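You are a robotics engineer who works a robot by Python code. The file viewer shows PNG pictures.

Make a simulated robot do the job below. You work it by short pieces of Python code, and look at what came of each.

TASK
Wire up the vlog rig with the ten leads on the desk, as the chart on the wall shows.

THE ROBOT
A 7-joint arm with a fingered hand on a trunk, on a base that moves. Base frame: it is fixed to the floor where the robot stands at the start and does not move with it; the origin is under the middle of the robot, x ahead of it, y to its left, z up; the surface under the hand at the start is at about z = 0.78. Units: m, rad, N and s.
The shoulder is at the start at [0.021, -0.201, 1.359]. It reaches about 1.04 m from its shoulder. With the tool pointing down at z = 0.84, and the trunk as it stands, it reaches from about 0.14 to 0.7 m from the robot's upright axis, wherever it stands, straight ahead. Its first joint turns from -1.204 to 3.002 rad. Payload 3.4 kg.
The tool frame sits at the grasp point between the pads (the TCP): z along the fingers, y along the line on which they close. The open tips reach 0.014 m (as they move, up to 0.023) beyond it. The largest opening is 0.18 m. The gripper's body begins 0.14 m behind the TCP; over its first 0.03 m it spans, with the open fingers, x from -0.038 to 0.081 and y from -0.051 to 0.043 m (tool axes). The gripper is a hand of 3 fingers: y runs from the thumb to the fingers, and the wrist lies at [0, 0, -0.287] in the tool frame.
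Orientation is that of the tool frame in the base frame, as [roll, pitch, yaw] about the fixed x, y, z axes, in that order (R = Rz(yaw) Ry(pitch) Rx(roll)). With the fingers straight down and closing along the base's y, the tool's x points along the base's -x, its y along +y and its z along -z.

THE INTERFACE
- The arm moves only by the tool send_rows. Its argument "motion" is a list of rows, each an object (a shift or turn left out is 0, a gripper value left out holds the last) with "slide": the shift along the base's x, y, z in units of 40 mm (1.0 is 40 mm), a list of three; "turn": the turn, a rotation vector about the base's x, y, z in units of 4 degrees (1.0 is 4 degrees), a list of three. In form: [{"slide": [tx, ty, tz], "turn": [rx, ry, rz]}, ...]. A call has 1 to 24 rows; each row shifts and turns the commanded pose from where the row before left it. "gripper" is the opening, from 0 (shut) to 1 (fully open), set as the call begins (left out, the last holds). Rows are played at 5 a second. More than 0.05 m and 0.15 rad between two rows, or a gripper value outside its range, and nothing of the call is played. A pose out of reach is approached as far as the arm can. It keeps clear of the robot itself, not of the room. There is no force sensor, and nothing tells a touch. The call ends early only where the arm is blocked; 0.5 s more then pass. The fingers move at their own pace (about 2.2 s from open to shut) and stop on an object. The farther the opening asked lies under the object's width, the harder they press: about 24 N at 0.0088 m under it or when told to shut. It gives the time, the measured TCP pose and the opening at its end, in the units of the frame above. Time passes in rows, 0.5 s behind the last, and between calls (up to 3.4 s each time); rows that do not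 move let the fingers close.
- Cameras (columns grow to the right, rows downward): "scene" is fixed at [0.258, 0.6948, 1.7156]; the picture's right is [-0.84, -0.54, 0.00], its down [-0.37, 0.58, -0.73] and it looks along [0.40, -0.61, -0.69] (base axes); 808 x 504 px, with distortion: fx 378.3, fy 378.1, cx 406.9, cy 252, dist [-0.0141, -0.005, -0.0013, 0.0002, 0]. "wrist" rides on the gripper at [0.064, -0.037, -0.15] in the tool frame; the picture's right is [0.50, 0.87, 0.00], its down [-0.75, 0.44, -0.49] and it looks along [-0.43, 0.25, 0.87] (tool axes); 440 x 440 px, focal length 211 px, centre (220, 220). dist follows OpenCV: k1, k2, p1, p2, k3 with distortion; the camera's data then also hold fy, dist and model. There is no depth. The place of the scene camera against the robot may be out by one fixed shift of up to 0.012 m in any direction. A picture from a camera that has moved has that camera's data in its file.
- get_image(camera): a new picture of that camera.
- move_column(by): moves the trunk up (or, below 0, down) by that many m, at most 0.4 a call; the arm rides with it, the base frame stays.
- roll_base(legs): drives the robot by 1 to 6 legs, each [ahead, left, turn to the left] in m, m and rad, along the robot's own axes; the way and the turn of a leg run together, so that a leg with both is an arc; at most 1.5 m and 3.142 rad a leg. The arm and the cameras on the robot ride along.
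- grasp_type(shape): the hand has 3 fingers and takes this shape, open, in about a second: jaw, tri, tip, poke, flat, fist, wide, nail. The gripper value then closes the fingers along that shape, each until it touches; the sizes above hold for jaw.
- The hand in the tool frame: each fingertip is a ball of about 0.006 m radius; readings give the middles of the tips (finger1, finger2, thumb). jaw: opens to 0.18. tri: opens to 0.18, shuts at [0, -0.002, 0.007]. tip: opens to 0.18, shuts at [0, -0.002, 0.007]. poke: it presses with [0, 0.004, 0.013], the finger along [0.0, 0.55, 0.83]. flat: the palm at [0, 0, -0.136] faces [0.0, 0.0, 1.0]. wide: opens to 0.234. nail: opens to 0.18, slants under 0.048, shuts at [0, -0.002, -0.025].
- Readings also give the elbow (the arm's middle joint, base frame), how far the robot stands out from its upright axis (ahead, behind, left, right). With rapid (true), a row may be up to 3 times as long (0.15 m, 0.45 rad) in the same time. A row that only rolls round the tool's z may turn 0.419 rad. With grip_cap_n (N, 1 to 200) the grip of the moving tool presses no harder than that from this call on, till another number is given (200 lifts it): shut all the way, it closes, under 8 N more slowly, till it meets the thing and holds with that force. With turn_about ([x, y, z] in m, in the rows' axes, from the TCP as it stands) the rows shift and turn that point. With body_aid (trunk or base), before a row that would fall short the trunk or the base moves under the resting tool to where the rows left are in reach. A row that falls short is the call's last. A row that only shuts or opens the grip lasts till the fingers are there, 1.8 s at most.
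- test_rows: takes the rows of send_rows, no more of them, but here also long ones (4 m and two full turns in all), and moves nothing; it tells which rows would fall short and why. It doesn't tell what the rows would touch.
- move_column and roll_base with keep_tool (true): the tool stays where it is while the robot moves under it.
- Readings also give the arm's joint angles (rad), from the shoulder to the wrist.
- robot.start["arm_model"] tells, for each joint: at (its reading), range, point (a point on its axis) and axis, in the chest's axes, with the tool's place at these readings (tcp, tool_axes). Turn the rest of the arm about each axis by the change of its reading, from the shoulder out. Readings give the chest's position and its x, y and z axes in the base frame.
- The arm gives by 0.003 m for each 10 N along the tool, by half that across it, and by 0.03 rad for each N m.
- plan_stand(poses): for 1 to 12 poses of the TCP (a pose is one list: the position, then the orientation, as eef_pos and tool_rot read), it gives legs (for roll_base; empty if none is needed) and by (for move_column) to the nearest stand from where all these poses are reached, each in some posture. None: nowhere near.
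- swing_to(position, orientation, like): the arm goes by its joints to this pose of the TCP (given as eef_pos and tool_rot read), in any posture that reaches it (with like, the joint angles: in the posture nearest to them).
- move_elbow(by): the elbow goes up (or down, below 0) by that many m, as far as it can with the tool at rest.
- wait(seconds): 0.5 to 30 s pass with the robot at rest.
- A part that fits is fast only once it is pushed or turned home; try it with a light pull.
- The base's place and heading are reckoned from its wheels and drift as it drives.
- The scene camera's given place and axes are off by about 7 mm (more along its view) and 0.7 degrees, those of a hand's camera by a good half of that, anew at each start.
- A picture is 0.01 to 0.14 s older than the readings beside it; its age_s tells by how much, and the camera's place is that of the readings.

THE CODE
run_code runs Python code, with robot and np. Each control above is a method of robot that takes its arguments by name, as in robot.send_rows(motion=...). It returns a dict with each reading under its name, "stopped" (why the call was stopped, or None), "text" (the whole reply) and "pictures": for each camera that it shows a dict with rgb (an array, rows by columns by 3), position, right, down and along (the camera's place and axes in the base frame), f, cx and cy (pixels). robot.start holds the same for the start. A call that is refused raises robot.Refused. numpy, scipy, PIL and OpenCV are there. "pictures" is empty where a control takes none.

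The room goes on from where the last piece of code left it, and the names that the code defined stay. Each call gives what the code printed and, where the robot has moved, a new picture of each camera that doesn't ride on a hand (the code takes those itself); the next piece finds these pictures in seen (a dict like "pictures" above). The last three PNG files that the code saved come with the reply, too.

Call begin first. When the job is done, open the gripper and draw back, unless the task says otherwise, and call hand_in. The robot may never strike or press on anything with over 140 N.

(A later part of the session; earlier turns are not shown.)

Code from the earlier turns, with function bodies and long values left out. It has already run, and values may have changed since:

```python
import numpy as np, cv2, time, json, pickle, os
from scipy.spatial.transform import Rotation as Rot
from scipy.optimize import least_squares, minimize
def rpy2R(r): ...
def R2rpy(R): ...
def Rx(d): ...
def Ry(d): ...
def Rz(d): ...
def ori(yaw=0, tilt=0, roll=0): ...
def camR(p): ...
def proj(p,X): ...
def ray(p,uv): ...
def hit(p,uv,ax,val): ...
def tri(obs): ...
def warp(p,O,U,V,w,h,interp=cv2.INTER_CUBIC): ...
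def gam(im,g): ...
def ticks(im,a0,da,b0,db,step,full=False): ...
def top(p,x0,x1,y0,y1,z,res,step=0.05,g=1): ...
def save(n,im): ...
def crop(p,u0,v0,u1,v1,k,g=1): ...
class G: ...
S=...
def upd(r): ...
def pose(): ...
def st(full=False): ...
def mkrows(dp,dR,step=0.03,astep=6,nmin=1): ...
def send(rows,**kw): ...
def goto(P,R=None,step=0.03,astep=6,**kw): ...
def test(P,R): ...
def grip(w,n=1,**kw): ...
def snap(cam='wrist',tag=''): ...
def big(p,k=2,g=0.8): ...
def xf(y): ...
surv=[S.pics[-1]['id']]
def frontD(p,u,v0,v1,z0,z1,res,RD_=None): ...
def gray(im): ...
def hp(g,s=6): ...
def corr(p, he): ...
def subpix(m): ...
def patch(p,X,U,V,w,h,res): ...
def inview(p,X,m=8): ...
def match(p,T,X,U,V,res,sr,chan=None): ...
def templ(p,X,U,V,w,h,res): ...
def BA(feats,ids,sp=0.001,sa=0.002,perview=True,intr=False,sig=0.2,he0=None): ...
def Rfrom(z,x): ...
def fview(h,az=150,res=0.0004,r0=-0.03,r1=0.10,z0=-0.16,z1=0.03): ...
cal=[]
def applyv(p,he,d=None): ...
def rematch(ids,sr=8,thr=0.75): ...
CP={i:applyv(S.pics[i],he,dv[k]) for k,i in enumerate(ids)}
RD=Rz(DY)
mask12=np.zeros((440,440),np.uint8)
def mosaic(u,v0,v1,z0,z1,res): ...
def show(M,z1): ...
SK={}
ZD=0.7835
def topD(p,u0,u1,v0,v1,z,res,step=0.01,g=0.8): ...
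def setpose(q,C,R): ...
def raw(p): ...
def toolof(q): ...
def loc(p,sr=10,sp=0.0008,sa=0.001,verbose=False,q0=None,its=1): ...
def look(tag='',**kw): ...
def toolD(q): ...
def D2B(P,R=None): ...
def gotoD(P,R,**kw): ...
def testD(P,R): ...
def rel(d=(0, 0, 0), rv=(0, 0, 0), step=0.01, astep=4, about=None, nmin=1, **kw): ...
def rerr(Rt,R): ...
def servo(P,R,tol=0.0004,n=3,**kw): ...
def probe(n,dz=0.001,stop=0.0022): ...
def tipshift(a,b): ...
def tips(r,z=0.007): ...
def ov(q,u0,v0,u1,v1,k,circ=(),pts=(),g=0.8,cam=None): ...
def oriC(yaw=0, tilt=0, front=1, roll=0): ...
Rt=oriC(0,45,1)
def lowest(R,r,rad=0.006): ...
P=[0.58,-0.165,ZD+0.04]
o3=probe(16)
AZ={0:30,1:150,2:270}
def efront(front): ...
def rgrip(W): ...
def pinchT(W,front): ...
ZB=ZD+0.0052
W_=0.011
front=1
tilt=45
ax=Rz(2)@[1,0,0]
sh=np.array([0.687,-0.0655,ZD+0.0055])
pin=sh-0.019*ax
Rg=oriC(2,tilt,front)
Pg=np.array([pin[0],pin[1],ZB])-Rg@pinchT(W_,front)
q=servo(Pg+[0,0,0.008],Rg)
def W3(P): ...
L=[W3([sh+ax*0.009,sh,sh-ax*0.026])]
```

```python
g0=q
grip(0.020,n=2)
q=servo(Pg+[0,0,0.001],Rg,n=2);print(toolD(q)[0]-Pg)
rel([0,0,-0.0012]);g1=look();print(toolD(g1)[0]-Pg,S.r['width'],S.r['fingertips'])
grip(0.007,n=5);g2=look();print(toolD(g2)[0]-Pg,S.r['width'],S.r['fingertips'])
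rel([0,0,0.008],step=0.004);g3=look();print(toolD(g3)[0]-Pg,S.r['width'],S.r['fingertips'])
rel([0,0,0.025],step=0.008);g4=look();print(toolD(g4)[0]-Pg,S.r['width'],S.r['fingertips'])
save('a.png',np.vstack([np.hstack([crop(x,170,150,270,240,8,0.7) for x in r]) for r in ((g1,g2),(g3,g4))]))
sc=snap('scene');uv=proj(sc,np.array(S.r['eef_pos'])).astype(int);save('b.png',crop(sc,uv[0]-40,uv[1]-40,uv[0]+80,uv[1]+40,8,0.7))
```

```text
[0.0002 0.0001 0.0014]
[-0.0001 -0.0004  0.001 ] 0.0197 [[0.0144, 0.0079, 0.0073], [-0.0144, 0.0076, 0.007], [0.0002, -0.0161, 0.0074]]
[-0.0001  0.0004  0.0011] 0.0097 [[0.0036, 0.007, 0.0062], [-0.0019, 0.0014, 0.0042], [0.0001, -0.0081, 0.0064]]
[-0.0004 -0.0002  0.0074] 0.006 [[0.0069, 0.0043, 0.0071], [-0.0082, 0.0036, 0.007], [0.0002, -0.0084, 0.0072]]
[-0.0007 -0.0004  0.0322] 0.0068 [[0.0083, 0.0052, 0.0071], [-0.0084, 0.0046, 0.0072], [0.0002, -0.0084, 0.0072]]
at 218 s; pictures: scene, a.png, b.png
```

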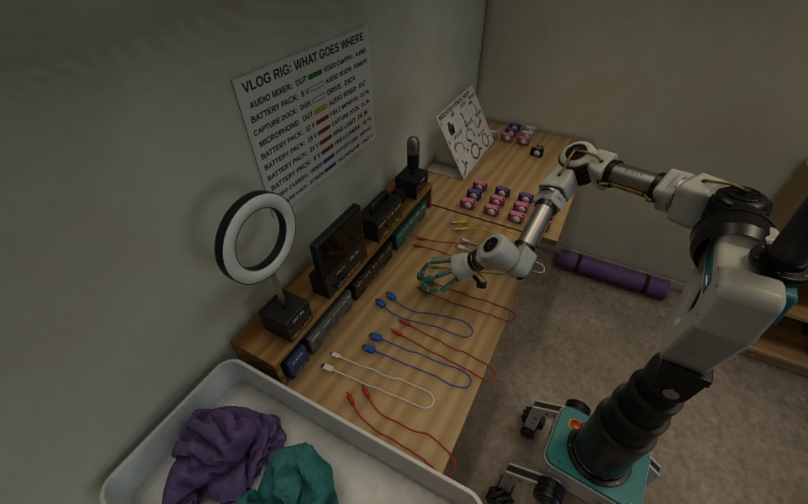

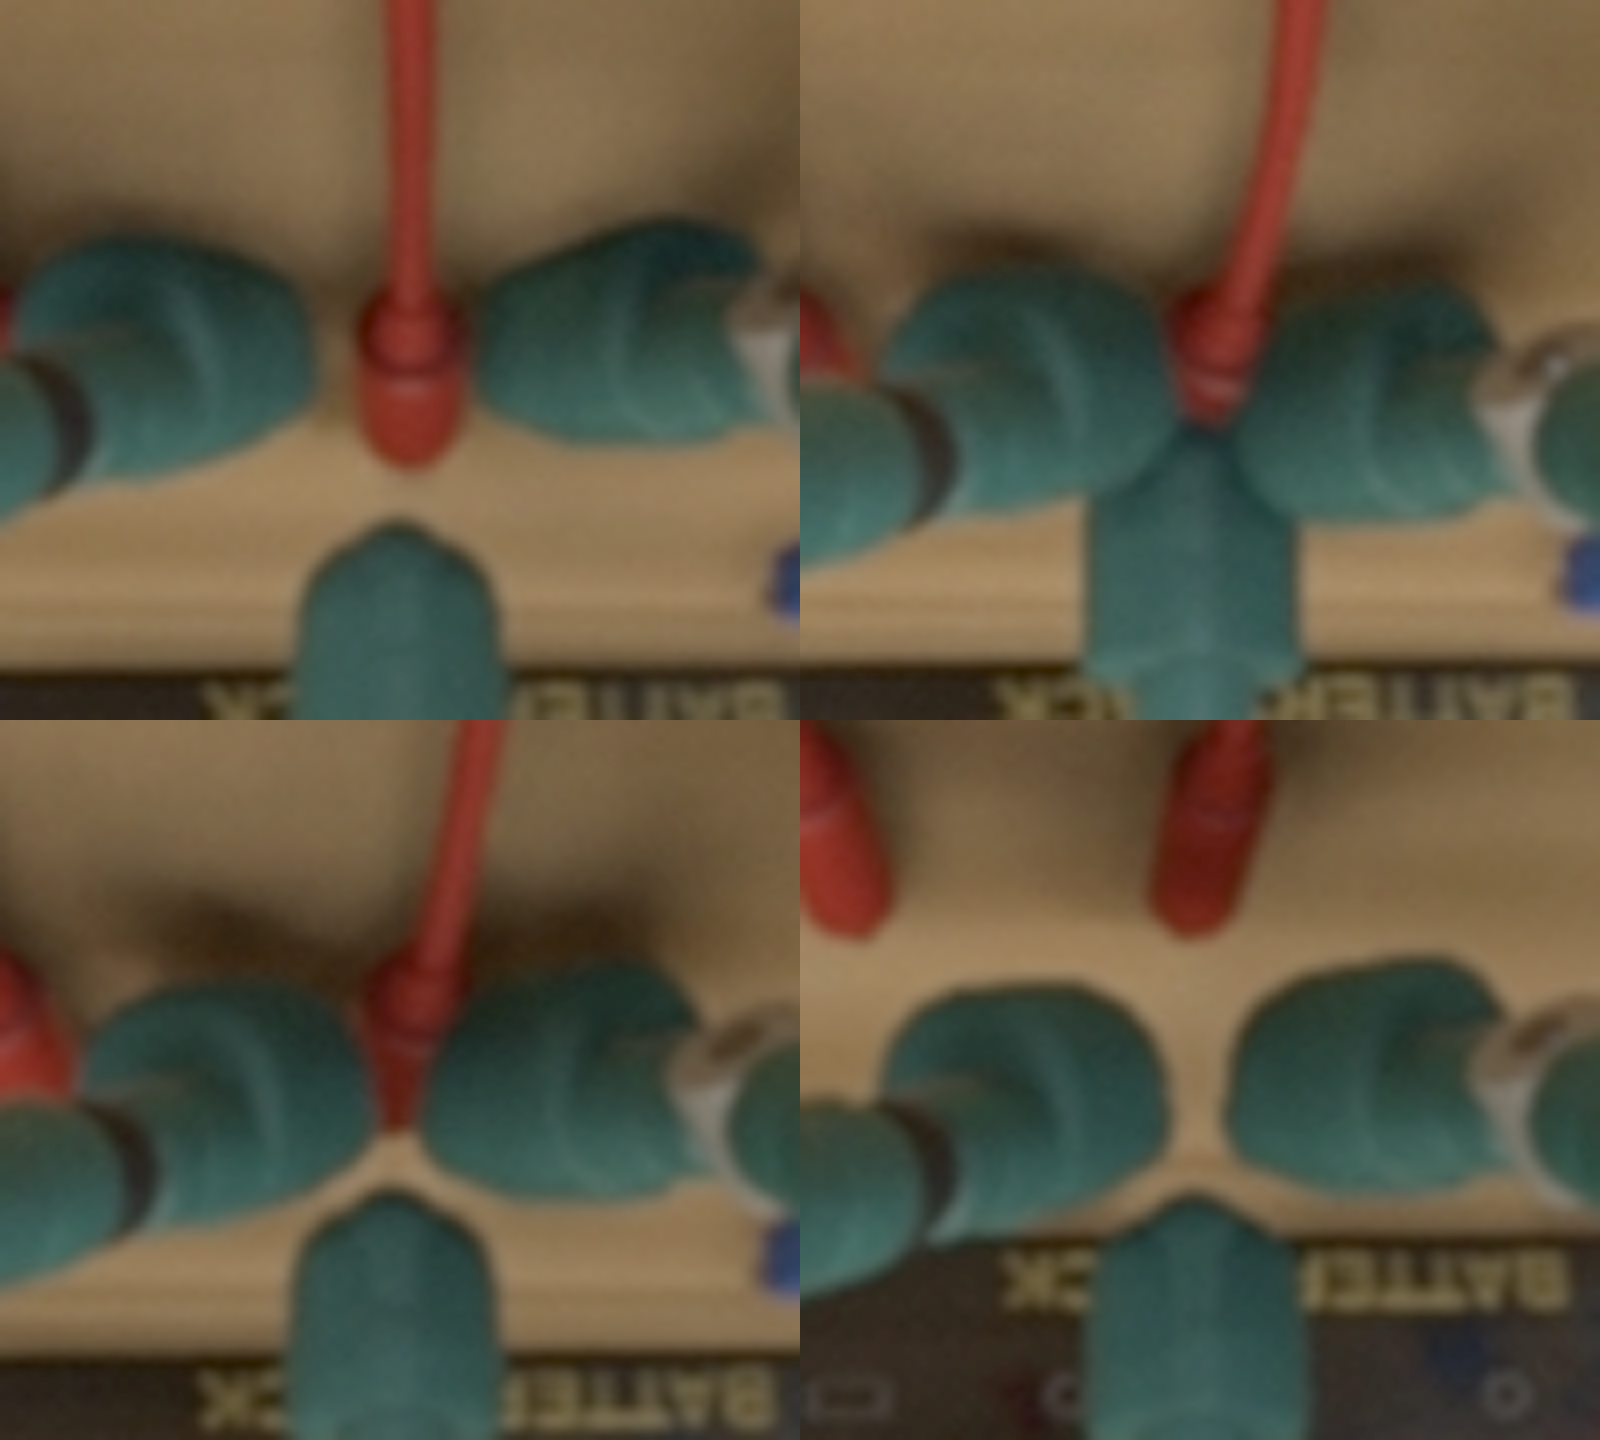

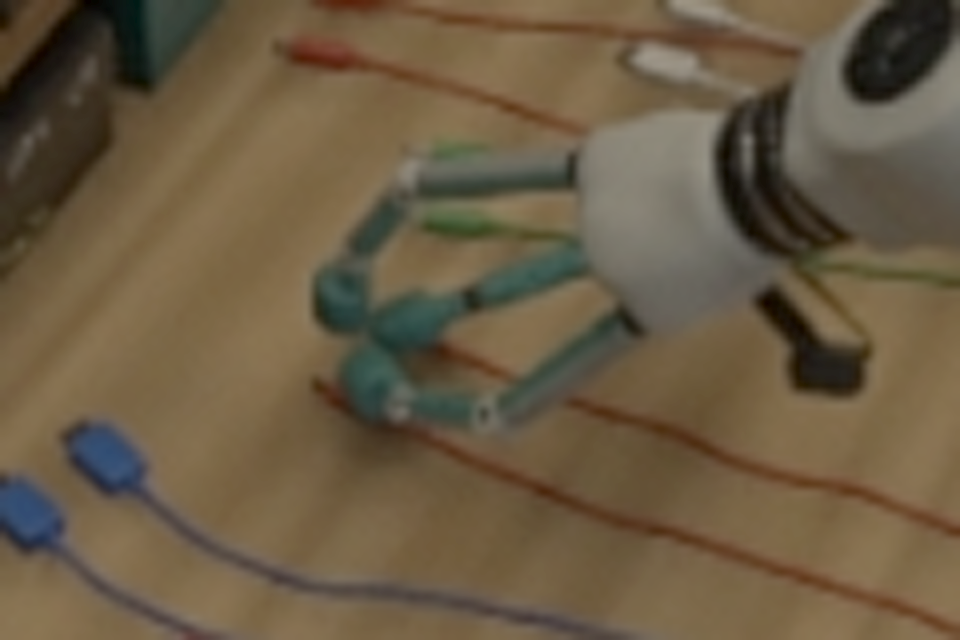

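```python
lib4=r'''
# plug frame: origin at the shoulder, x toward the tip, z up
PL={'red':dict(kind='cyl',W=.011,H=.011,L=.026,tw=.0055,th=.0055,tl=.009,col=(140,45,35)),
    'green':dict(kind='cyl',W=.010,H=.010,L=.026,tw=.0035,th=.0035,tl=.012,col=(55,115,55)),
    'yellow':dict(kind='cyl',W=.014,H=.014,L=.034,tw=.0063,th=.0063,tl=.026,col=(185,155,35)),
    'blue':dict(kind='box',W=.020,H=.011,L=.028,tw=.014,th=.0045,tl=.008,col=(50,78,128)),
    'usbA':dict(kind='box',W=.016,H=.008,L=.026,tw=.012,th=.0045,tl=.009,col=(195,187,170)),
    'usbC':dict(kind='box',W=.012,H=.007,L=.024,tw=.0083,th=.0025,tl=.0065,col=(195,187,170))}
def ring(x,w,h,kind,n=24):
    if kind=='cyl':
        a=np.arange(n)*2*np.pi/n;return np.c_[np.full(n,x),w/2*np.cos(a),h/2*np.sin(a)]
    c=min(0.0008,h/5);return np.array([[x,sy*(w/2-a),sz*(h/2-b)] for sy in(-1,1) for sz in(-1,1) for a,b in((0,c),(c,0))])
def parts(m):
    body=np.vstack([ring(0,m['W'],m['H'],m['kind']),ring(-m['L'],m['W'],m['H'],m['kind'])])
    bw=m.get('bw',.006)
    boot=np.vstack([ring(-m['L'],bw,bw,'cyl'),ring(-m['L']-.010,.0045,.0045,'cyl')])
    cab=np.vstack([ring(-m['L']-.010,.0036,.0036,'cyl'),ring(-m['L']-.016,.0036,.0036,'cyl')])
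    if m['kind']=='cyl': tip=np.vstack([ring(0,m['tw'],m['th'],'cyl'),ring(m['tl']-m['tw']*.3,m['tw'],m['th'],'cyl'),ring(m['tl'],m['tw']*.45,m['th']*.45,'cyl')])
    else: tip=np.vstack([ring(0,m['tw'],m['th'],'box'),ring(m['tl'],m['tw'],m['th'],'box')])
    return body,boot,cab,tip
from scipy.spatial import ConvexHull
def sdf(uv,px):
    e=ConvexHull(uv).equations;return (px@e[:,:2].T+e[:,2]).max(1)
from scipy.special import ndtr
WOOD=np.array([135,103,66.]);TEAL=np.array([48,88,78.])
def alpha(q,m):
    I=q['rgb'].astype(float);fg=np.array(m['col'],float)
    c=np.array([I[...,0]-I[...,1],I[...,1]-I[...,2]])/(I.sum(2)+6);c=np.moveaxis(c,0,-1)
    ch=lambda v:np.array([v[0]-v[1],v[1]-v[2]])/v.sum()
    f,w,t=ch(fg),ch(WOOD),ch(TEAL)
    a=((c-w)@(f-w))/((f-w)@(f-w));off=np.linalg.norm(c-w-np.clip(a,0,1.2)[...,None]*(f-w),axis=-1)
    k=fg.sum()/WOOD.sum();k=np.clip(k,0.8,1.3);a=np.clip(a,0,1);a=a/(a+k*(1-a))
    teal=np.linalg.norm(c-t,axis=-1)<0.075
    teal=cv2.morphologyEx(teal.astype(np.uint8),cv2.MORPH_OPEN,np.ones((3,3)))
    teal=cv2.dilate(teal,np.ones((3,3)))>0
    return a,(~teal)*np.exp(-(off/0.09)**2)
def plugR(yaw,pitch=0,roll=0): return Rz(yaw)@Ry(-pitch)@Rx(roll)
def fitplug(qs,name,P0,ang0,free=(0,1,3),sig=(.004,.004,.002,10,10,10),dims=(),verbose=True,its=(2.0,0.75)):
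    # P0 shoulder (desk axes), ang0=(yaw,pitch,roll)
    m=dict(PL[name]);x=np.r_[np.array(P0)*1000,ang0].astype(float);x0=x.copy();free=list(free)
    sg=np.r_[np.array(sig[:3])*1000,sig[3:]];AW=[alpha(q,m) for q in qs];dv_=np.array([m[k]*1000 for k in dims])
    def geo(x,d):
        mm=dict(m);mm.update({k:v/1000 for k,v in zip(dims,d)})
        if mm['kind']=='cyl': mm['H']=mm['W']
        R=plugR(*x[3:]);return [(p@R.T+x[:3]/1000)@RD.T for p in parts(mm)]
    for s in its:
        data=[]
        for q,(a,w) in zip(qs,AW):
            G_=geo(x,dv_);uv=proj(q,np.vstack(G_[:3]));lo=np.maximum(uv.min(0)-10,0).astype(int);hi=np.minimum(uv.max(0)+10,439).astype(int)
            if (hi-lo).min()<5: continue
            jj,ii=np.meshgrid(np.arange(lo[0],hi[0]+1),np.arange(lo[1],hi[1]+1));px=np.c_[jj.ravel(),ii.ravel()]
            d=np.min([sdf(proj(q,g),px) for g in G_[:2]],0);dc=sdf(proj(q,G_[2]),px);db=sdf(proj(q,G_[0]),px);dt=sdf(proj(q,G_[3]),px)
            k=(d<3*s+1)&((dc>2.5)|(d<-1))&((dt>1.0)|(db<-1.0)|(name not in('usbA','usbC','blue')))
            aa=a if s<1 else cv2.GaussianBlur(a,(0,0),np.sqrt(s*s-.5))
            data.append((q,px[k],aa[px[k,1],px[k,0]],w[px[k,1],px[k,0]]))
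        def fun(y):
            xx=x.copy();xx[free]=y[:len(free)];G_=geo(xx,y[len(free):]);r=[]
            for q,px,a,w in data:
                d=np.min([sdf(proj(q,g),px) for g in G_[:3]],0);r.append((ndtr(-d/s)-a)*w/0.2)
            return np.r_[np.concatenate(r),(xx-x0)[free]/sg[free]]
        r=least_squares(fun,np.r_[x[free],dv_],loss='soft_l1',diff_step=None,x_scale=1.0,max_nfev=25);x[free]=r.x[:len(free)];dv_=r.x[len(free):]
    rms=np.sqrt(np.mean(r.fun**2))*0.2
    if verbose: print('fit',name,x.round(2),dict(zip(dims,dv_.round(2))) if dims else '','rms %.3f'%rms)
    S.rms=rms
    return x[:3]/1000,x[3:]
def outline(q,name,P,ang):
    R=plugR(*ang);L=[]
    for p in parts(PL[name]):
        X=(p@R.T+P)@RD.T;h=ConvexHull(proj(q,X)).vertices;L.append(X[np.r_[h,h[0]]])
    return L
def ovplug(q,name,P,ang,half=40,k=6,g=0.7,draw=True):
    c=proj(q,RD@(P-plugR(*ang)@[.01,0,0])).round().astype(int);c=np.clip(c,half,440-half)
    im=np.ascontiguousarray(crop(q,c[0]-half,c[1]-half,c[0]+half,c[1]+half,k,g))
    if draw:
        o=im.copy()
        for L in outline(q,name,P,ang):
            cv2.polylines(o,[((proj(q,L)-(c-half)+0.5)*k*16-8).round().astype(np.int32)],False,(255,255,0),1,cv2.LINE_AA,4)
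        im=cv2.addWeighted(im,0.45,o,0.55,0)
    return im
'''
open('lib4.py','w').write(lib4);exec(lib4)
t0=time.time()
qs=[CP[i] for i in (51,52,53,55,56,57,58,59,23,24)]
for P0 in ([0.687,-0.0655,0.789],[0.6885,-0.107,0.789]):
    P,a=fitplug(qs,'red',P0,(2,0,0),free=(0,1,2,3,4),dims=('W','L'))
P,a=fitplug([CP[i] for i in (51,54,55,56,57,59,60,26,25)],'blue',[0.7645,0.003,0.789],(-20,0,0),free=(0,1,2,3,4,5),dims=('W','L','H'))
ims=[ovplug(CP[i],'blue',P,a,30) for i in (54,59,26)]
P,a=fitplug([CP[i] for i in (56,60,21,20,53,54)],'green',[0.697,-0.171,0.7885],(20,0,0),free=(0,1,2,3,4),dims=('W','L'))
ims+=[ovplug(CP[i],'green',P,a,30) for i in (56,)]
P,a=fitplug([g4],'red',[0.687,-0.068,0.7887],(-8,0,0))
ims+=[ovplug(g4,'red',P,a,30)]
save('a.png',np.hstack(ims)); print(time.time()-t0)
```

```text
fit red [687.4  -64.83 786.54   1.55   0.68   0.  ] {'W': np.float64(11.67), 'L': np.float64(26.35)} rms 0.088
fit red [ 688.54 -106.89  786.55    1.51    0.26    0.  ] {'W': np.float64(11.66), 'L': np.float64(26.33)} rms 0.093
fit blue [762.51   3.2  787.41 -20.27   0.28  -6.81] {'W': np.float64(19.42), 'L': np.float64(26.76), 'H': np.float64(11.36)} rms 0.078
fit green [ 696.49 -171.52  786.14   19.56    0.71    0.  ] {'W': np.float64(9.84), 'L': np.float64(25.59)} rms 0.101
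fit red [683.39 -66.55 788.7   -5.91   0.     0.  ]  rms 0.057
8.940205097198486
at 218 s; pictures: a.png
```

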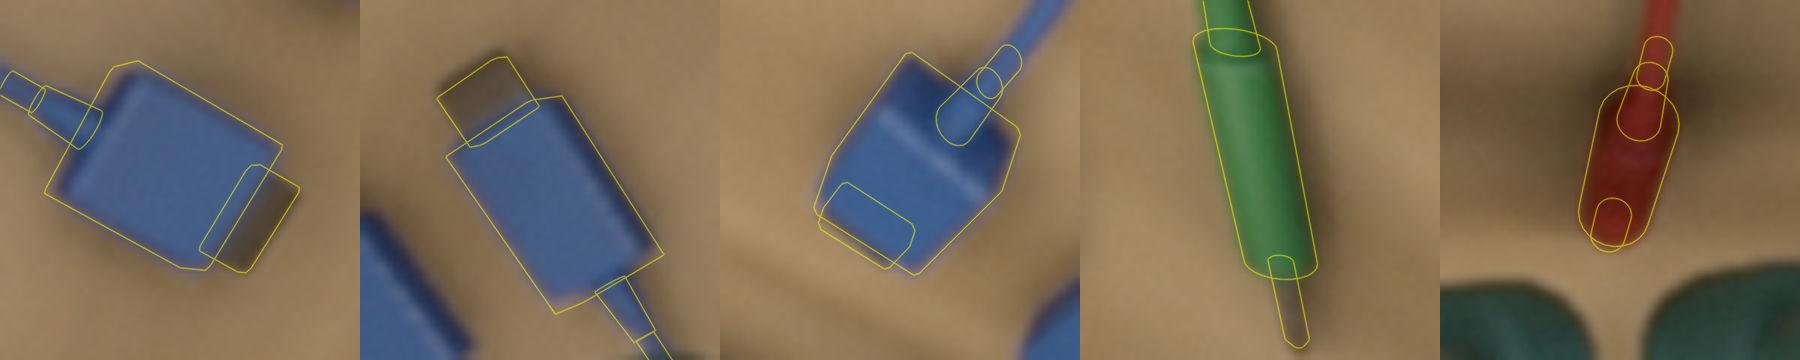

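```python
def planeNCC(ids,u0,u1,v0,v1,zs,fn,res=0.0005,pad=12):
    out=[]
    for z in zs:
        A=[];Ms=[]
        for i in ids:
            q=CP[i];a=(RD@[u1,v1,z],RD@[0,-res,0],RD@[-res,0,0],int((v1-v0)/res),int((u1-u0)/res))
            m=warp({**q,'rgb':cv2.erode(255-mask12,np.ones((7,7)),borderValue=0)},*a,cv2.INTER_NEAREST)
            if m.mean()<254: continue
            g=fn(warp(q,*a))[pad:-pad,pad:-pad];g=g-g.mean();A.append(g.ravel()/np.linalg.norm(g))
        A=np.array(A);n=len(A);out.append((((A@A.T).sum()-n)/(n*n-n) if n>1 else 0,n))
    o=np.array(out);k=np.clip(np.argmax(o[:,0]),1,len(zs)-2);c=np.polyfit(zs[k-1:k+2],o[k-1:k+2,0],2)
    return -c[1]/2/c[0],o[k]
zs=np.arange(0.776,0.792,0.001)
wood=lambda im:(lambda g:cv2.GaussianBlur(g,(0,0),2)-cv2.GaussianBlur(g,(0,0),8))(np.log(gray(im)+5))
cabl=lambda im:(im[...,0].astype(np.float32)-im[...,1])-0.23*im[...,0]
allv=cal+surv
for box in ((0.72,0.80,-0.16,-0.05),(0.55,0.65,-0.19,-0.135),(0.70,0.76,-0.14,-0.03)): print('wood',planeNCC(allv,*box,zs,wood))
for box in ((0.60,0.645,-0.13,-0.05),(0.55,0.60,-0.14,-0.05)): print('cable',planeNCC(cal,*box,zs,cabl))
print('plug',planeNCC(cal,0.65,0.705,-0.125,-0.05,zs,cabl))
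save('a.png',np.hstack([ticks(gam(warp(CP[i],RD@[0.70,-0.0648,0.80],RD@[-.0001,0,0],[0,0,-.0001],600,260),0.7),0.70,-.0001,0.80,-.0001,0.005) for i in (57,54,53)]))
```

```text
wood (np.float64(0.7813672909485455), array([0.6938, 3.    ]))
wood (np.float64(0.7813002304226007), array([0.806, 3.   ]))
wood (np.float64(0.7841886903333505), array([0.591, 2.   ]))
cable (np.float64(0.7835748176203065), array([0.9595, 6.    ]))
cable (np.float64(0.7830991846723551), array([0.9861, 3.    ]))
plug (np.float64(0.7875128257405177), array([0.9663, 9.    ]))
at 218 s; pictures: a.png
```

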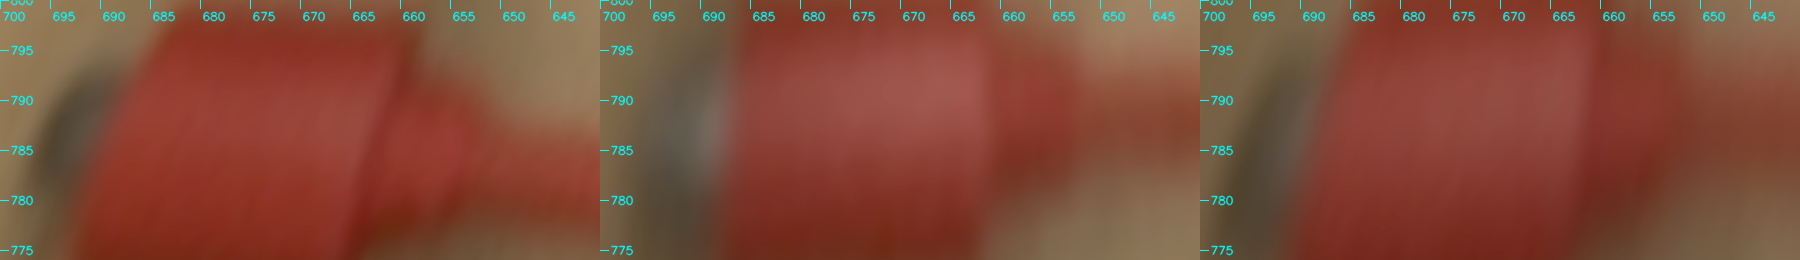

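```python
ZD=0.7813
grip(0.03,n=2);rel([0,0,0.03])
Rv0=ori(0,0)
gotoD([0.67,-0.008,ZD+0.07],Rv0)
q=servo([0.67,-0.008,ZD+0.03],Rv0,n=2)
Pa,aa=fitplug([q],'red',[0.6865,-0.0675,ZD+0.0055],(-6,0,0))
q=servo([0.67,-0.008,ZD+0.015],Rv0,n=2);ims=[crop(q,120,130,280,260,3,0.7)]
for k in range(3):
    rel([0,-0.0055,0]);q=look();print(toolD(q)[0]);ims.append(crop(q,120,130,280,260,3,0.7))
rel([0,0.0165,0]);rel([0,0,0.015]);q=look()
Pa,aa=fitplug([q],'red',Pa,aa)
save('a.png',np.hstack(ims));st(1)
```

```text
fit red [688.37 -66.16 786.8   -5.45   0.     0.  ]  rms 0.136
[ 0.6689 -0.0131  0.7964]
[ 0.669  -0.0197  0.7964]
[ 0.6681 -0.0244  0.7958]
fit red [688.39 -66.28 786.8   -5.59   0.     0.  ]  rms 0.140
t 230.1 pos [0.6667, 0.0553, 0.81] rot [-3.141, -0.003, -3.045] w 0.0303 jaw
 tips [[0.0179, 0.0115, 0.0072], [-0.0178, 0.0112, 0.0071], [0.0008, -0.0206, 0.007]] 
 q [1.637, 0.072, -1.932, 1.197, 1.719, -1.243, -0.569] elbow [0.4217, -0.1981, 1.2096] trunk [-0.324, 0.218] base [-0.0029, 0.0006, -0.003] chest [0.0206, -0.0019, 1.2172]
at 230 s; pictures: scene, a.png
```

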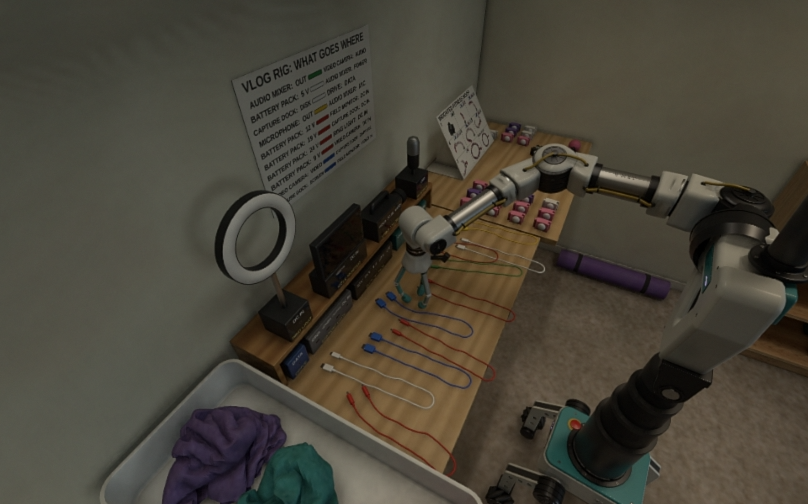

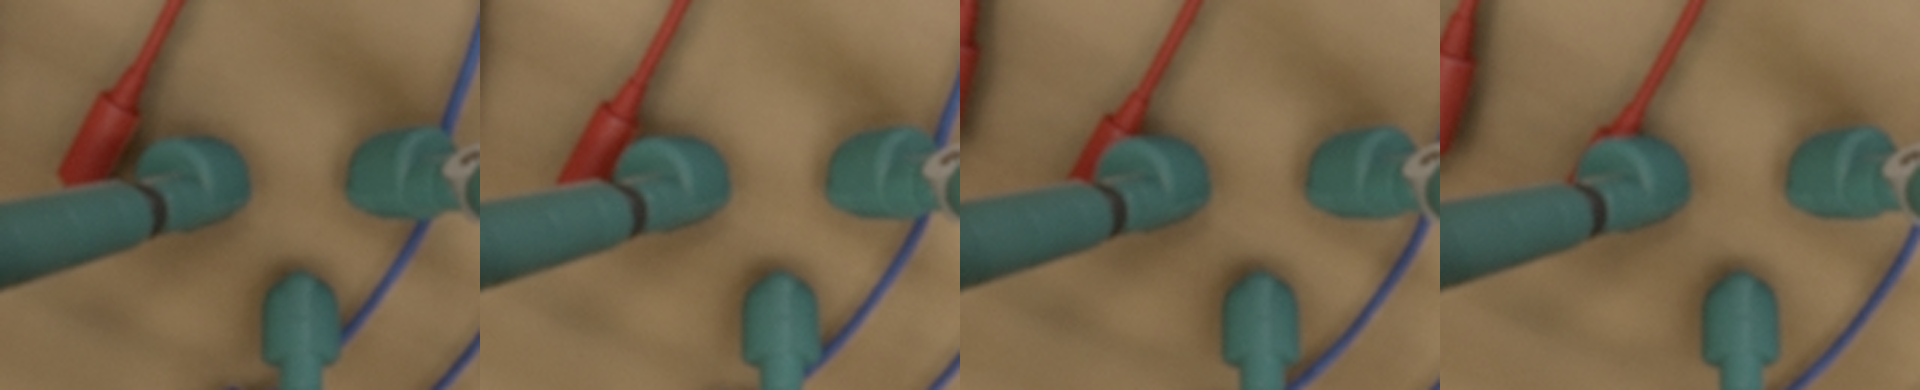

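```python
rel([0,0,0.03]);upd(robot.grasp_type(shape='nail'));grip(0.024,n=4);st(1)
q=servo([0.665,-0.02,ZD+0.0],Rv0,n=3,step=0.015);print(toolD(q)[0])
o4=probe(22,stop=0.0025)
save('a.png',np.hstack([crop(x,150,150,290,290,3,0.8) for x in (o4[0],o4[-5],o4[-3],o4[-1])]))
rel([0,0,0.02])
```

```text
t 235.1 pos [0.6655, 0.0552, 0.8404] rot [-3.141, -0.003, -3.045] w 0.024 nail
 tips [[0.0157, 0.009, -0.0251], [-0.0156, 0.0096, -0.0248], [0.0002, -0.0181, -0.0251]] 
 q [1.674, 0.087, -1.902, 1.227, 1.731, -1.283, -0.559] elbow [0.4219, -0.2061, 1.2242] trunk [-0.324, 0.218] base [-0.0029, 0.0006, -0.003] chest [0.0206, -0.0019, 1.2172]
[ 0.6652 -0.0206  0.7807]
1 h -1.85 lag -0.22 [664.67 -19.74] n 13 w 0.024 [-25.1 -24.8 -25.1]
2 h -2.82 lag -0.18 [664.41 -20.3 ] n 13 w 0.024 [-25.1 -24.8 -25.1]
3 h -3.07 lag 0.56 [664.27 -20.38] n 13 w 0.024 [-25.1 -24.8 -25.1]
4 h -4.66 lag -0.03 [664.61 -19.73] n 12 w 0.024 [-25.1 -24.8 -25.1]
5 h -5.38 lag 0.25 [663.97 -19.72] n 11 w 0.024 [-25.1 -24.8 -25.1]
6 h -6.91 lag -0.28 [664.51 -19.94] n 11 w 0.024 [-25.1 -24.8 -25.1]
7 h -7.01 lag 0.62 [664.61 -19.73] n 12 w 0.024 [-25.1 -24.8 -25.1]
8 h -7.35 lag 1.29 [664.42 -20.13] n 11 w 0.024 [-25.1 -24.8 -25.1]
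9 h -9.08 lag 0.55 [664.6  -20.22] n 11 w 0.024 [-25.1 -24.8 -25.1]
10 h -10.02 lag 0.61 [665.21 -20.32] n 10 w 0.024 [-25.1 -24.8 -25.1]
11 h -11.05 lag 0.58 [664.93 -20.23] n 9 w 0.024 [-25.1 -24.8 -25.1]
12 h -12.82 lag -0.19 [664.76 -19.83] n 9 w 0.024 [-25.1 -24.8 -25.1]
13 h -13.58 lag 0.06 [664.97 -19.13] n 9 w 0.024 [-25.1 -24.8 -25.1]
14 h -13.66 lag 0.97 [664.94 -19.14] n 9 w 0.024 [-25.1 -24.8 -25.1]
15 h -15.38 lag 0.26 [665.43 -19.43] n 9 w 0.024 [-25.1 -24.8 -25.1]
16 h -16.38 lag 0.26 [664.91 -19.77] n 8 w 0.024 [-25.1 -24.8 -25.1]
17 h -16.53 lag 1.11 [664.99 -19.89] n 8 w 0.024 [-25.1 -24.8 -25.1]
18 h -17.91 lag 0.73 [665.   -20.64] n 8 w 0.024 [-25.1 -24.8 -25.1]
19 h -18.29 lag 1.35 [665.14 -20.61] n 8 w 0.0244 [-25.1 -24.8 -25.1]
20 h -18.90 lag 1.74 [665.09 -21.08] n 8 w 0.0245 [-25.1 -24.8 -25.4]
21 h -18.88 lag 2.75 [665.17 -20.8 ] n 8 w 0.0245 [-25.1 -24.8 -25.3]
at 249 s; pictures: scene, a.png
```

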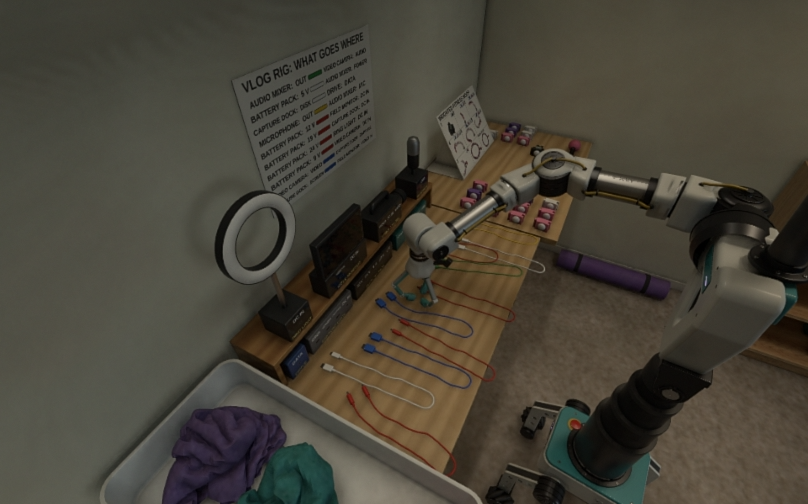

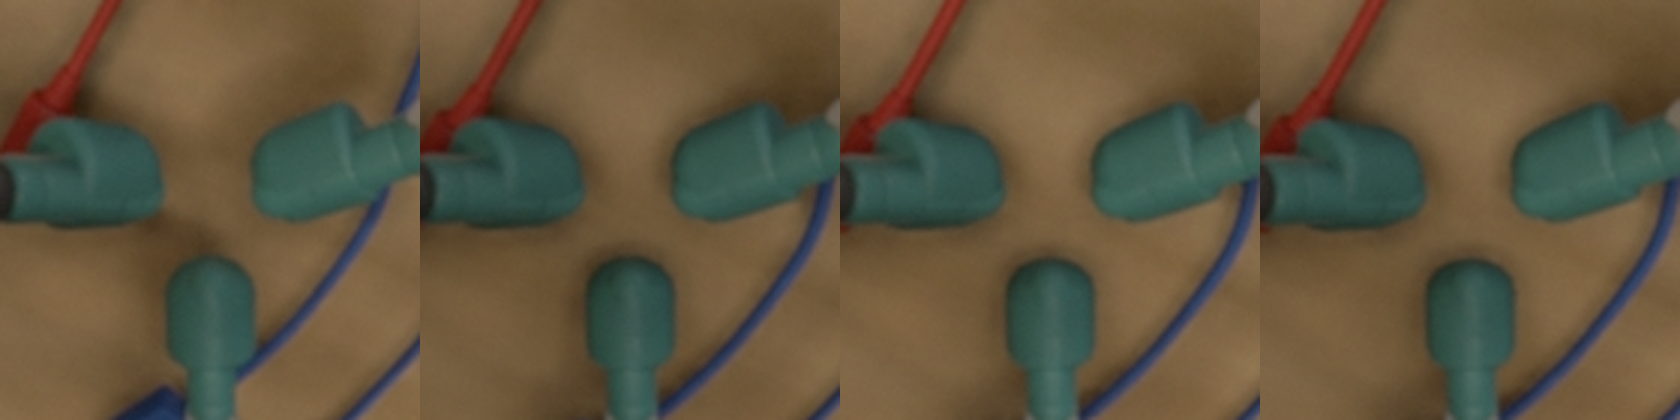

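```python
rel([0,0,0.04]);upd(robot.grasp_type(shape='jaw'));grip(0.028,n=4)
def tipsF(front=1):
    e=efront(front);l=np.cross([0,0,1],e);T=np.array(S.r['fingertips'])*1000
    return np.c_[T@e,T@l,T[:,2]].round(1).tolist()
def gpose(name,P,ang,back,tilt,front=1,hb=0.0073):
    m=PL[name];ax=Rz(ang[0])@[1,0,0];pin=np.array(P)-(m['L']-back)*ax
    R=oriC(ang[0],tilt,front);return np.array([pin[0],pin[1],ZD+hb])-R@pinchT(m['W'],front),R
Pg,Rg=gpose('red',Pa,aa,0.008,50)
gotoD(Pg+[0,0,0.05],Rg);q=servo(Pg+[0,0,0.012],Rg)
Pa,aa=fitplug([q],'red',Pa,aa);Pg,Rg=gpose('red',Pa,aa,0.008,50)
q=servo(Pg+[0,0,0.005],Rg);grip(0.020,n=2)
q=servo(Pg+[0,0,0.002],Rg,n=2);rel([0,0,-0.003]);q=look();print((toolD(q)[0]-Pg)*1000,S.r['width'],tipsF());gs=[q]
for wd in (0.016,0.0125,0.009):
    grip(wd,n=4,grip_cap_n=5);q=look();gs.append(q);print(wd,(toolD(q)[0]-Pg)*1000,S.r['width'],tipsF())
save('a.png',np.hstack([crop(x,185,160,255,240,6,0.7) for x in gs]))
```

```text
fit red [688.23 -66.26 786.8   -5.8    0.     0.  ]  rms 0.069
[ 0.3331 -0.689   0.4862] 0.0206 [[-8.1, -13.7, 7.4], [15.7, 0.4, 8.4], [-7.3, 12.7, 6.7]]
0.016 [-0.146   0.223  -0.8711] 0.0158 [[-6.7, -12.4, 8.1], [11.1, 0.3, 7.4], [-6.2, 10.4, 5.5]]
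0.0125 [-0.1907 -0.1789 -1.1642] 0.0143 [[-5.4, -11.7, 7.8], [6.5, -0.3, 5.3], [-6.2, 10.4, 5.5]]
0.009 [-0.1648 -0.0974 -1.1075] 0.0142 [[-5.4, -11.7, 7.8], [6.5, -0.3, 5.3], [-6.2, 10.4, 5.5]]
at 268 s; pictures: scene, a.png
```

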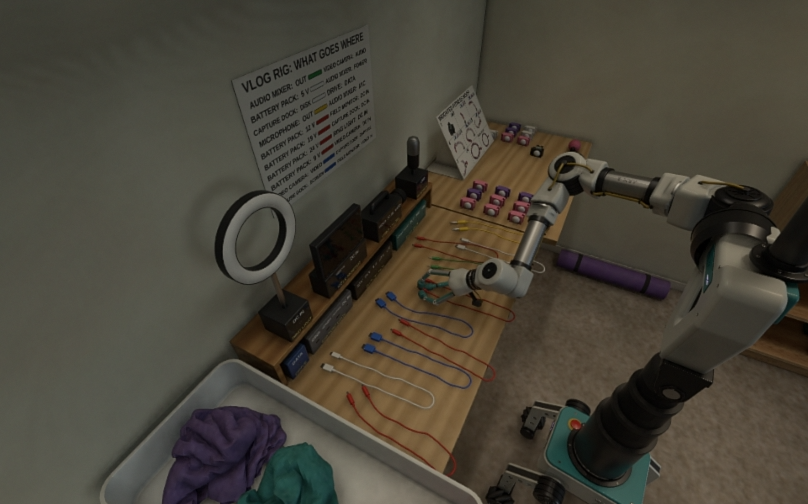

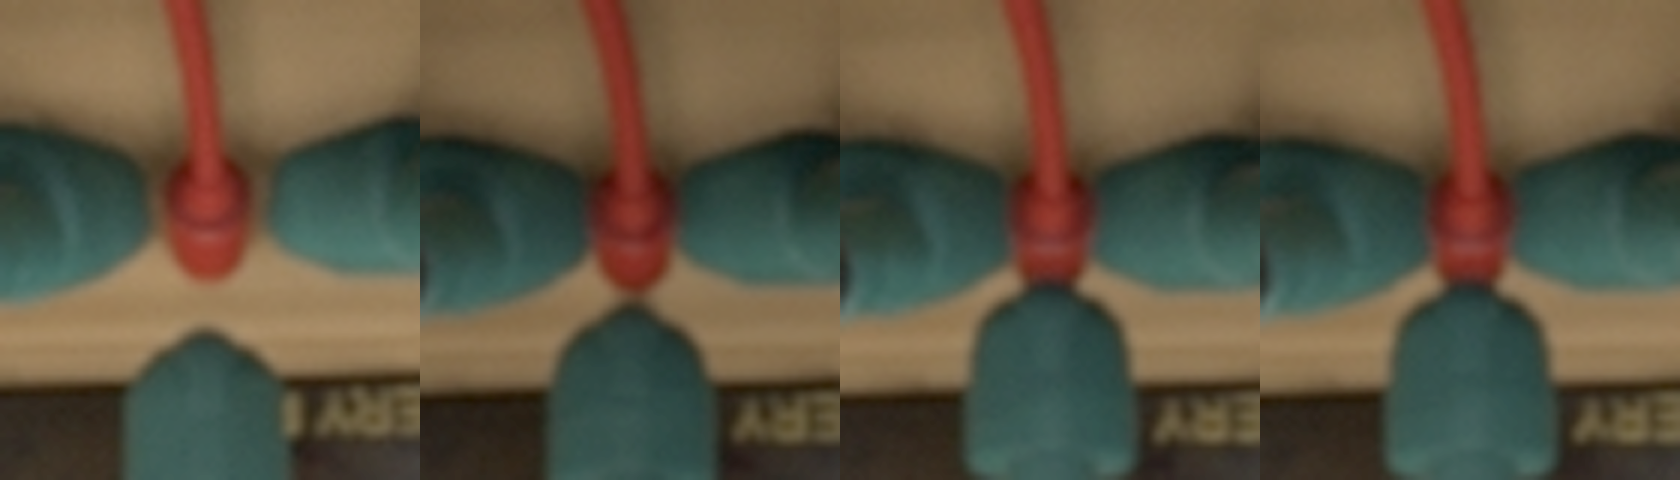

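```python
gs=[gs[-1]]
for dz in (0.006,0.015,0.02):
    rel([0,0,dz],step=0.004);q=look();gs.append(q);print((toolD(q)[0]-Pg)*1000,S.r['width'],tipsF())
save('a.png',np.hstack([crop(x,185,150,255,240,6,0.7) for x in gs]))
def scn(k=8,d=(40,40,80,40)):
    sc=snap('scene');uv=proj(sc,np.array(S.r['eef_pos'])).astype(int);return crop(sc,uv[0]-d[0],uv[1]-d[1],uv[0]+d[2],uv[1]+d[3],k,0.7)
save('b.png',scn())
```

```text
[ 0.6069 -0.1442  4.8261] 0.011 [[-6.1, -10.7, 6.6], [6.3, 1.0, 5.4], [-5.5, 10.2, 7.0]]
[ 1.269   0.5619 18.96  ] 0.011 [[-6.1, -10.7, 6.6], [6.3, 1.0, 5.4], [-5.5, 10.2, 7.0]]
[ 0.9383  0.8445 38.6499] 0.011 [[-6.1, -10.7, 6.6], [6.3, 1.0, 5.4], [-5.5, 10.2, 7.0]]
at 271 s; pictures: scene, a.png, b.png
```

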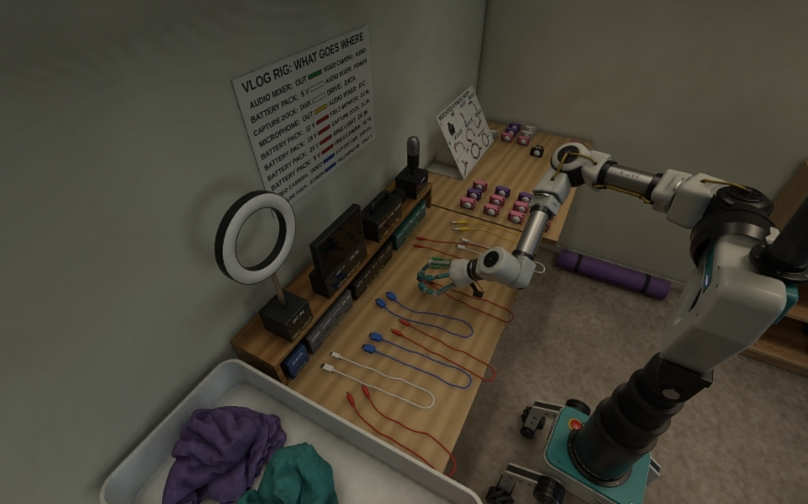

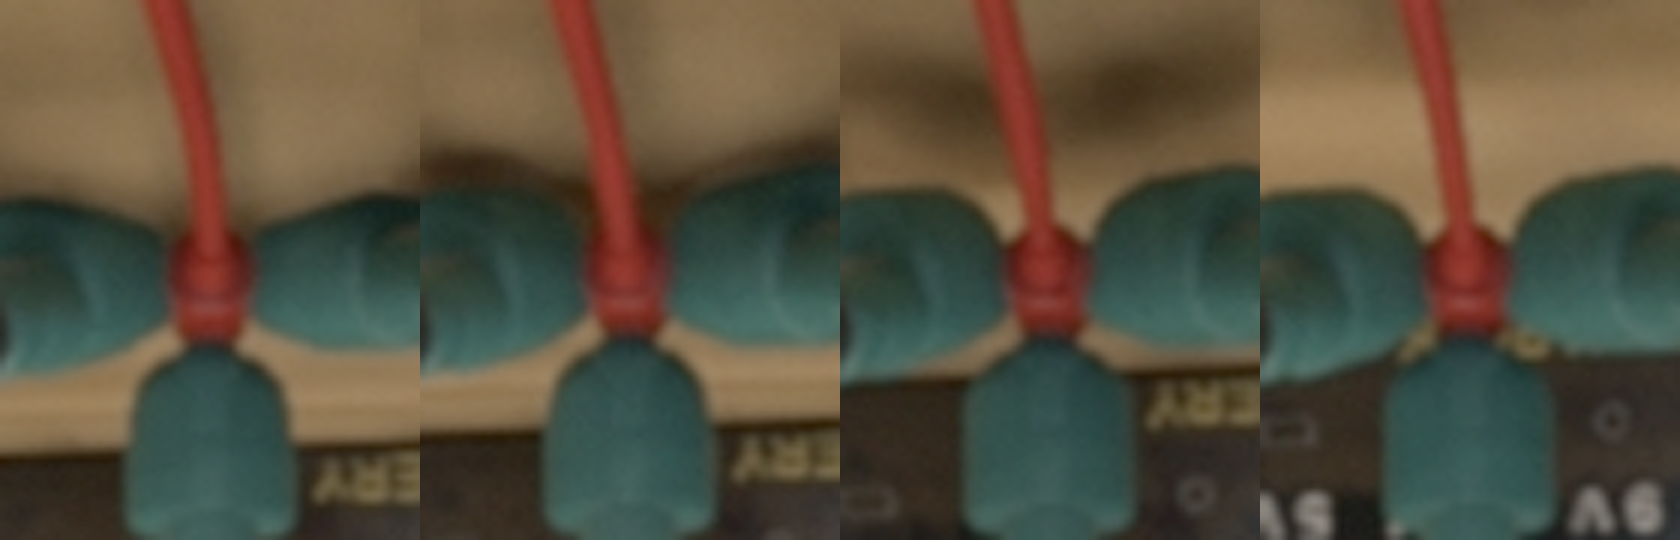

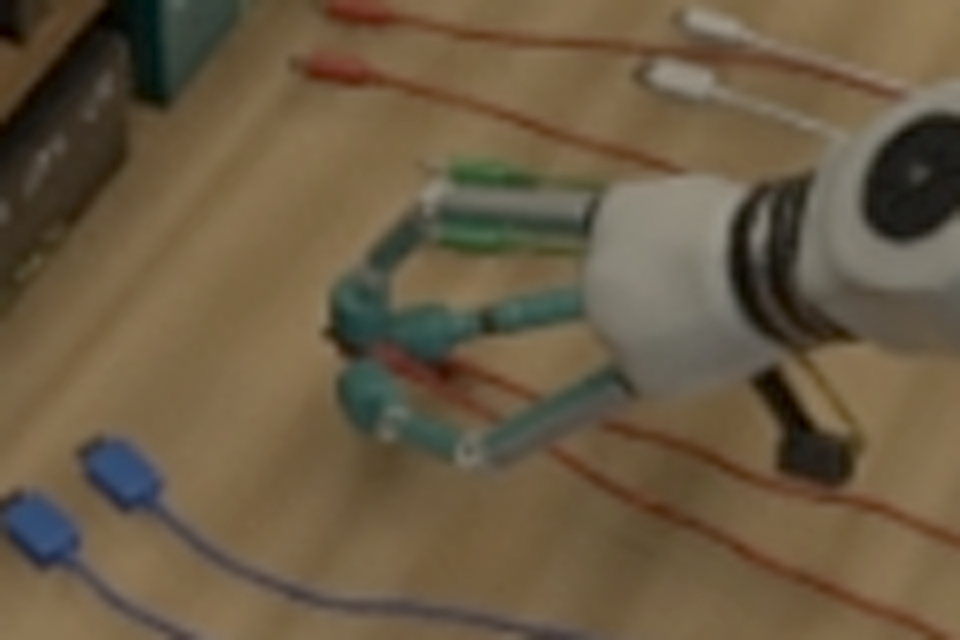

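```python
lib5=r'''
def inhand(q,P,ang):
    Pt,Rt=toolD(q);return Rt.T@(P-Pt),Rt.T@plugR(*ang)
def R2ang(R):
    y,p,r=Rot.from_matrix(R).as_euler('ZYX',degrees=True);return np.array([y,-p,r])
def plugnow(q,h):
    Pt,Rt=toolD(q);return Pt+Rt@h[0],R2ang(Rt@h[1])
def hshow(h,name,tilt,front=1):
    R=oriC(0,tilt,front);m=PL[name]
    return 'tip %s rear %s ang %s'%((R@(h[0]+h[1][:,0]*m['tl'])*1000).round(2),(R@(h[0]-h[1][:,0]*m['L'])*1000).round(2),R2ang(R@h[1]).round(2))
'''
open('lib5.py','w').write(lib5);exec(lib5)
wp=[p['q'] for p in S.pics if 'q' in p][-7:]
ims=[]
for q in wp[:4]:
    P,a=fitplug([q],'red',Pa,aa);h=inhand(q,P,a);print(hshow(h,'red',50));ims.append(ovplug(q,'red',P,a,24,8))
    if q is wp[1]: h1=h
for q in wp[4:]:
    P,a=plugnow(q,h1);P,a=fitplug([q],'red',P,a,free=(0,1,2,3,4),sig=(.0002,.002,.002,5,5,5));h=inhand(q,P,a);print(hshow(h,'red',50));ims.append(ovplug(q,'red',P,a,24,8))
save('a.png',np.vstack([np.hstack(ims[:4]),np.hstack(ims[4:]+[ims[0]*0])]))
```

```text
fit red [687.61 -67.12 786.8   -5.89   0.     0.  ]  rms 0.079
tip [ 27.05  -0.35 -12.13] rear [ -7.95  -0.25 -11.8 ] ang [-0.16 -0.55 -0.15]
fit red [687.94 -65.54 786.8   -5.72   0.     0.  ]  rms 0.053
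tip [ 27.83   0.38 -10.71] rear [ -7.17   0.42 -10.47] ang [-0.06 -0.39 -0.23]
fit red [685.57 -66.03 786.8   -6.01   0.     0.  ]  rms 0.076
tip [ 25.53   0.03 -10.4 ] rear [ -9.47   0.23 -10.16] ang [-0.33 -0.39 -0.2 ]
fit red [685.83 -66.09 786.8   -6.05   0.     0.  ]  rms 0.075
tip [ 25.78  -0.1  -10.45] rear [ -9.22   0.14 -10.22] ang [-0.38 -0.39 -0.21]
fit red [688.74 -66.43 790.85  -3.94   8.75   0.  ]  rms 0.103
tip [ 27.82   0.17 -10.97] rear [ -6.79  -0.93 -16.07] ang [ 1.81  8.37 -0.22]
fit red [689.44 -65.52 805.68  -4.4   -1.74   0.02]  rms 0.088
tip [ 27.94   0.26 -11.94] rear [ -7.03  -0.49 -10.63] ang [ 1.24 -2.15 -0.22]
fit red [689.1  -65.33 825.5   -4.59  -1.72  -0.01]  rms 0.075
tip [ 27.94   0.16 -11.79] rear [ -7.03  -0.5  -10.51] ang [ 1.08 -2.1  -0.22]
at 271 s; pictures: a.png
```

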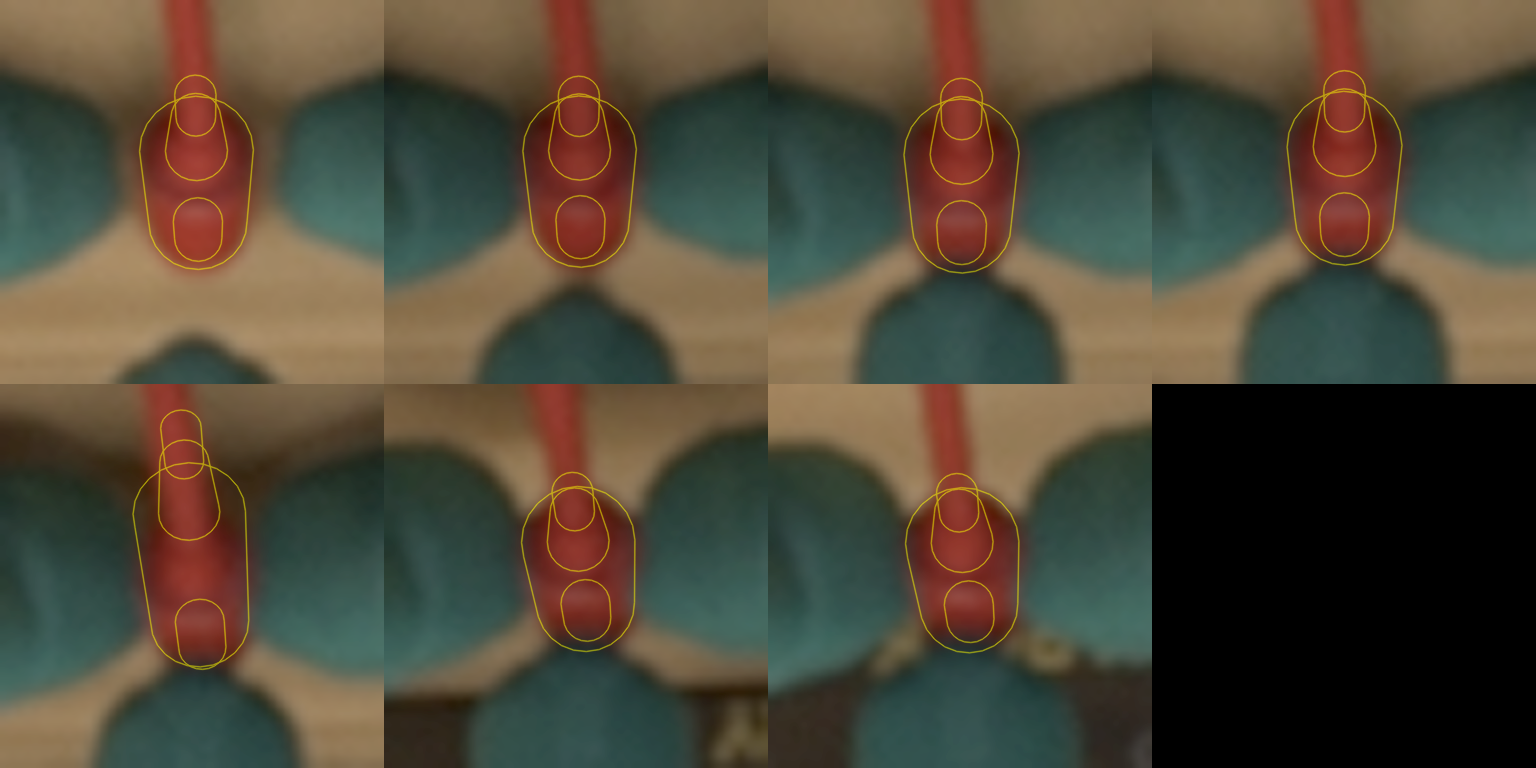

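```python
lib6=r'''
def sethold(name,tilt,tip,ang,front=1):
    R=oriC(0,tilt,front);Rp=R.T@plugR(*ang);t=R.T@(np.array(tip)/1000)
    S.name=name;S.tilt=tilt;S.front=front;S.h=(t-Rp[:,0]*PL[name]['tl'],Rp)
def tipT(): return S.h[0]+S.h[1][:,0]*PL[S.name]['tl']
def tipnow(q):
    P,R=toolD(q);return P+R@tipT(),R2ang(R@S.h[1])
def tipgoal(T,ang=(0,0,0)):
    R=plugR(*ang)@S.h[1].T;return np.array(T)-R@tipT(),R
def tiprel(q,sk): 
    T,a=tipnow(q);return (T-SK[sk])*1000,a
def align(sk,depth,off=(0,0),tol=0.3,n=6,ang=(0,0,0),verbose=True,q=None):
    G_=SK[sk]+np.array([depth,off[0],off[1]])/1000;Pg,Rg=tipgoal(G_,ang)
    for k in range(n+1):
        if q is None or k: q=look()
        T,a=tipnow(q);e=G_-T;Pn,Rn=toolD(q);r=rerr(Rg,Rn)
        if verbose: print('  al',k,((T-SK[sk])*1000).round(2),a.round(2),q['n'])
        if (np.abs(e[1:]).max()*1000<tol and abs(e[0])<0.001 and np.linalg.norm(r)<0.8) or k==n: break
        if np.linalg.norm(r)>0.6: rel(Pg-Pn,r)
        else: rel(e*(1 if np.linalg.norm(e)>0.0015 else 0.8))
    return q
def hv(q,k=5): return crop(q,180,145,260,240,k,0.7)[::-1,::-1]
'''
open('lib6.py','w').write(lib6);exec(lib6)
sethold('red',50,(27.9,0.2,-11.2),(0.7,-1.0,0))
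sk='bat.9'
Pg,Rg=tipgoal(SK[sk]+[-0.03,0,0]);print(testD(Pg,Rg)[:60])
rel([0,0,0.008]);gotoD(Pg,Rg,step=0.015);st(1)
q=align(sk,-5);qa=q
save('a.png',np.hstack([big(q,2,0.7)[::-1,::-1],cv2.resize(hv(q),(741,880))]))
```

```text
every row is in reach
fingertips at the last pose, as now be
t 274.1 pos [0.7796, 0.029, 0.8278] rot [2.583, 0.74, 2.484] w 0.011 jaw
 tips [[0.0106, 0.0062, 0.0066], [-0.0059, 0.0023, 0.0054], [-0.0004, -0.0116, 0.007]] 
 q [1.518, 0.293, -2.126, 1.541, 0.367, -0.965, 0.834] elbow [0.4078, -0.2869, 1.1597] trunk [-0.324, 0.218] base [-0.0028, 0.0006, -0.003] chest [0.0209, -0.0045, 1.218]
  al 0 [-30.87   0.27   2.06] [0.32 0.26 0.05] 20
  al 1 [-5.13 -0.57 -1.16] [0.34 0.2  0.07] 14
  al 2 [-4.58 -1.   -0.89] [0.35 0.24 0.08] 14
  al 3 [-4.98  0.14  0.96] [0.35 0.26 0.07] 14
  al 4 [-5.22  0.08  0.75] [0.33 0.25 0.08] 14
  al 5 [-4.68 -0.03  0.43] [0.34 0.25 0.07] 13
  al 6 [-4.77  0.29 -0.36] [0.34 0.27 0.07] 14
at 278 s; pictures: scene, a.png
```

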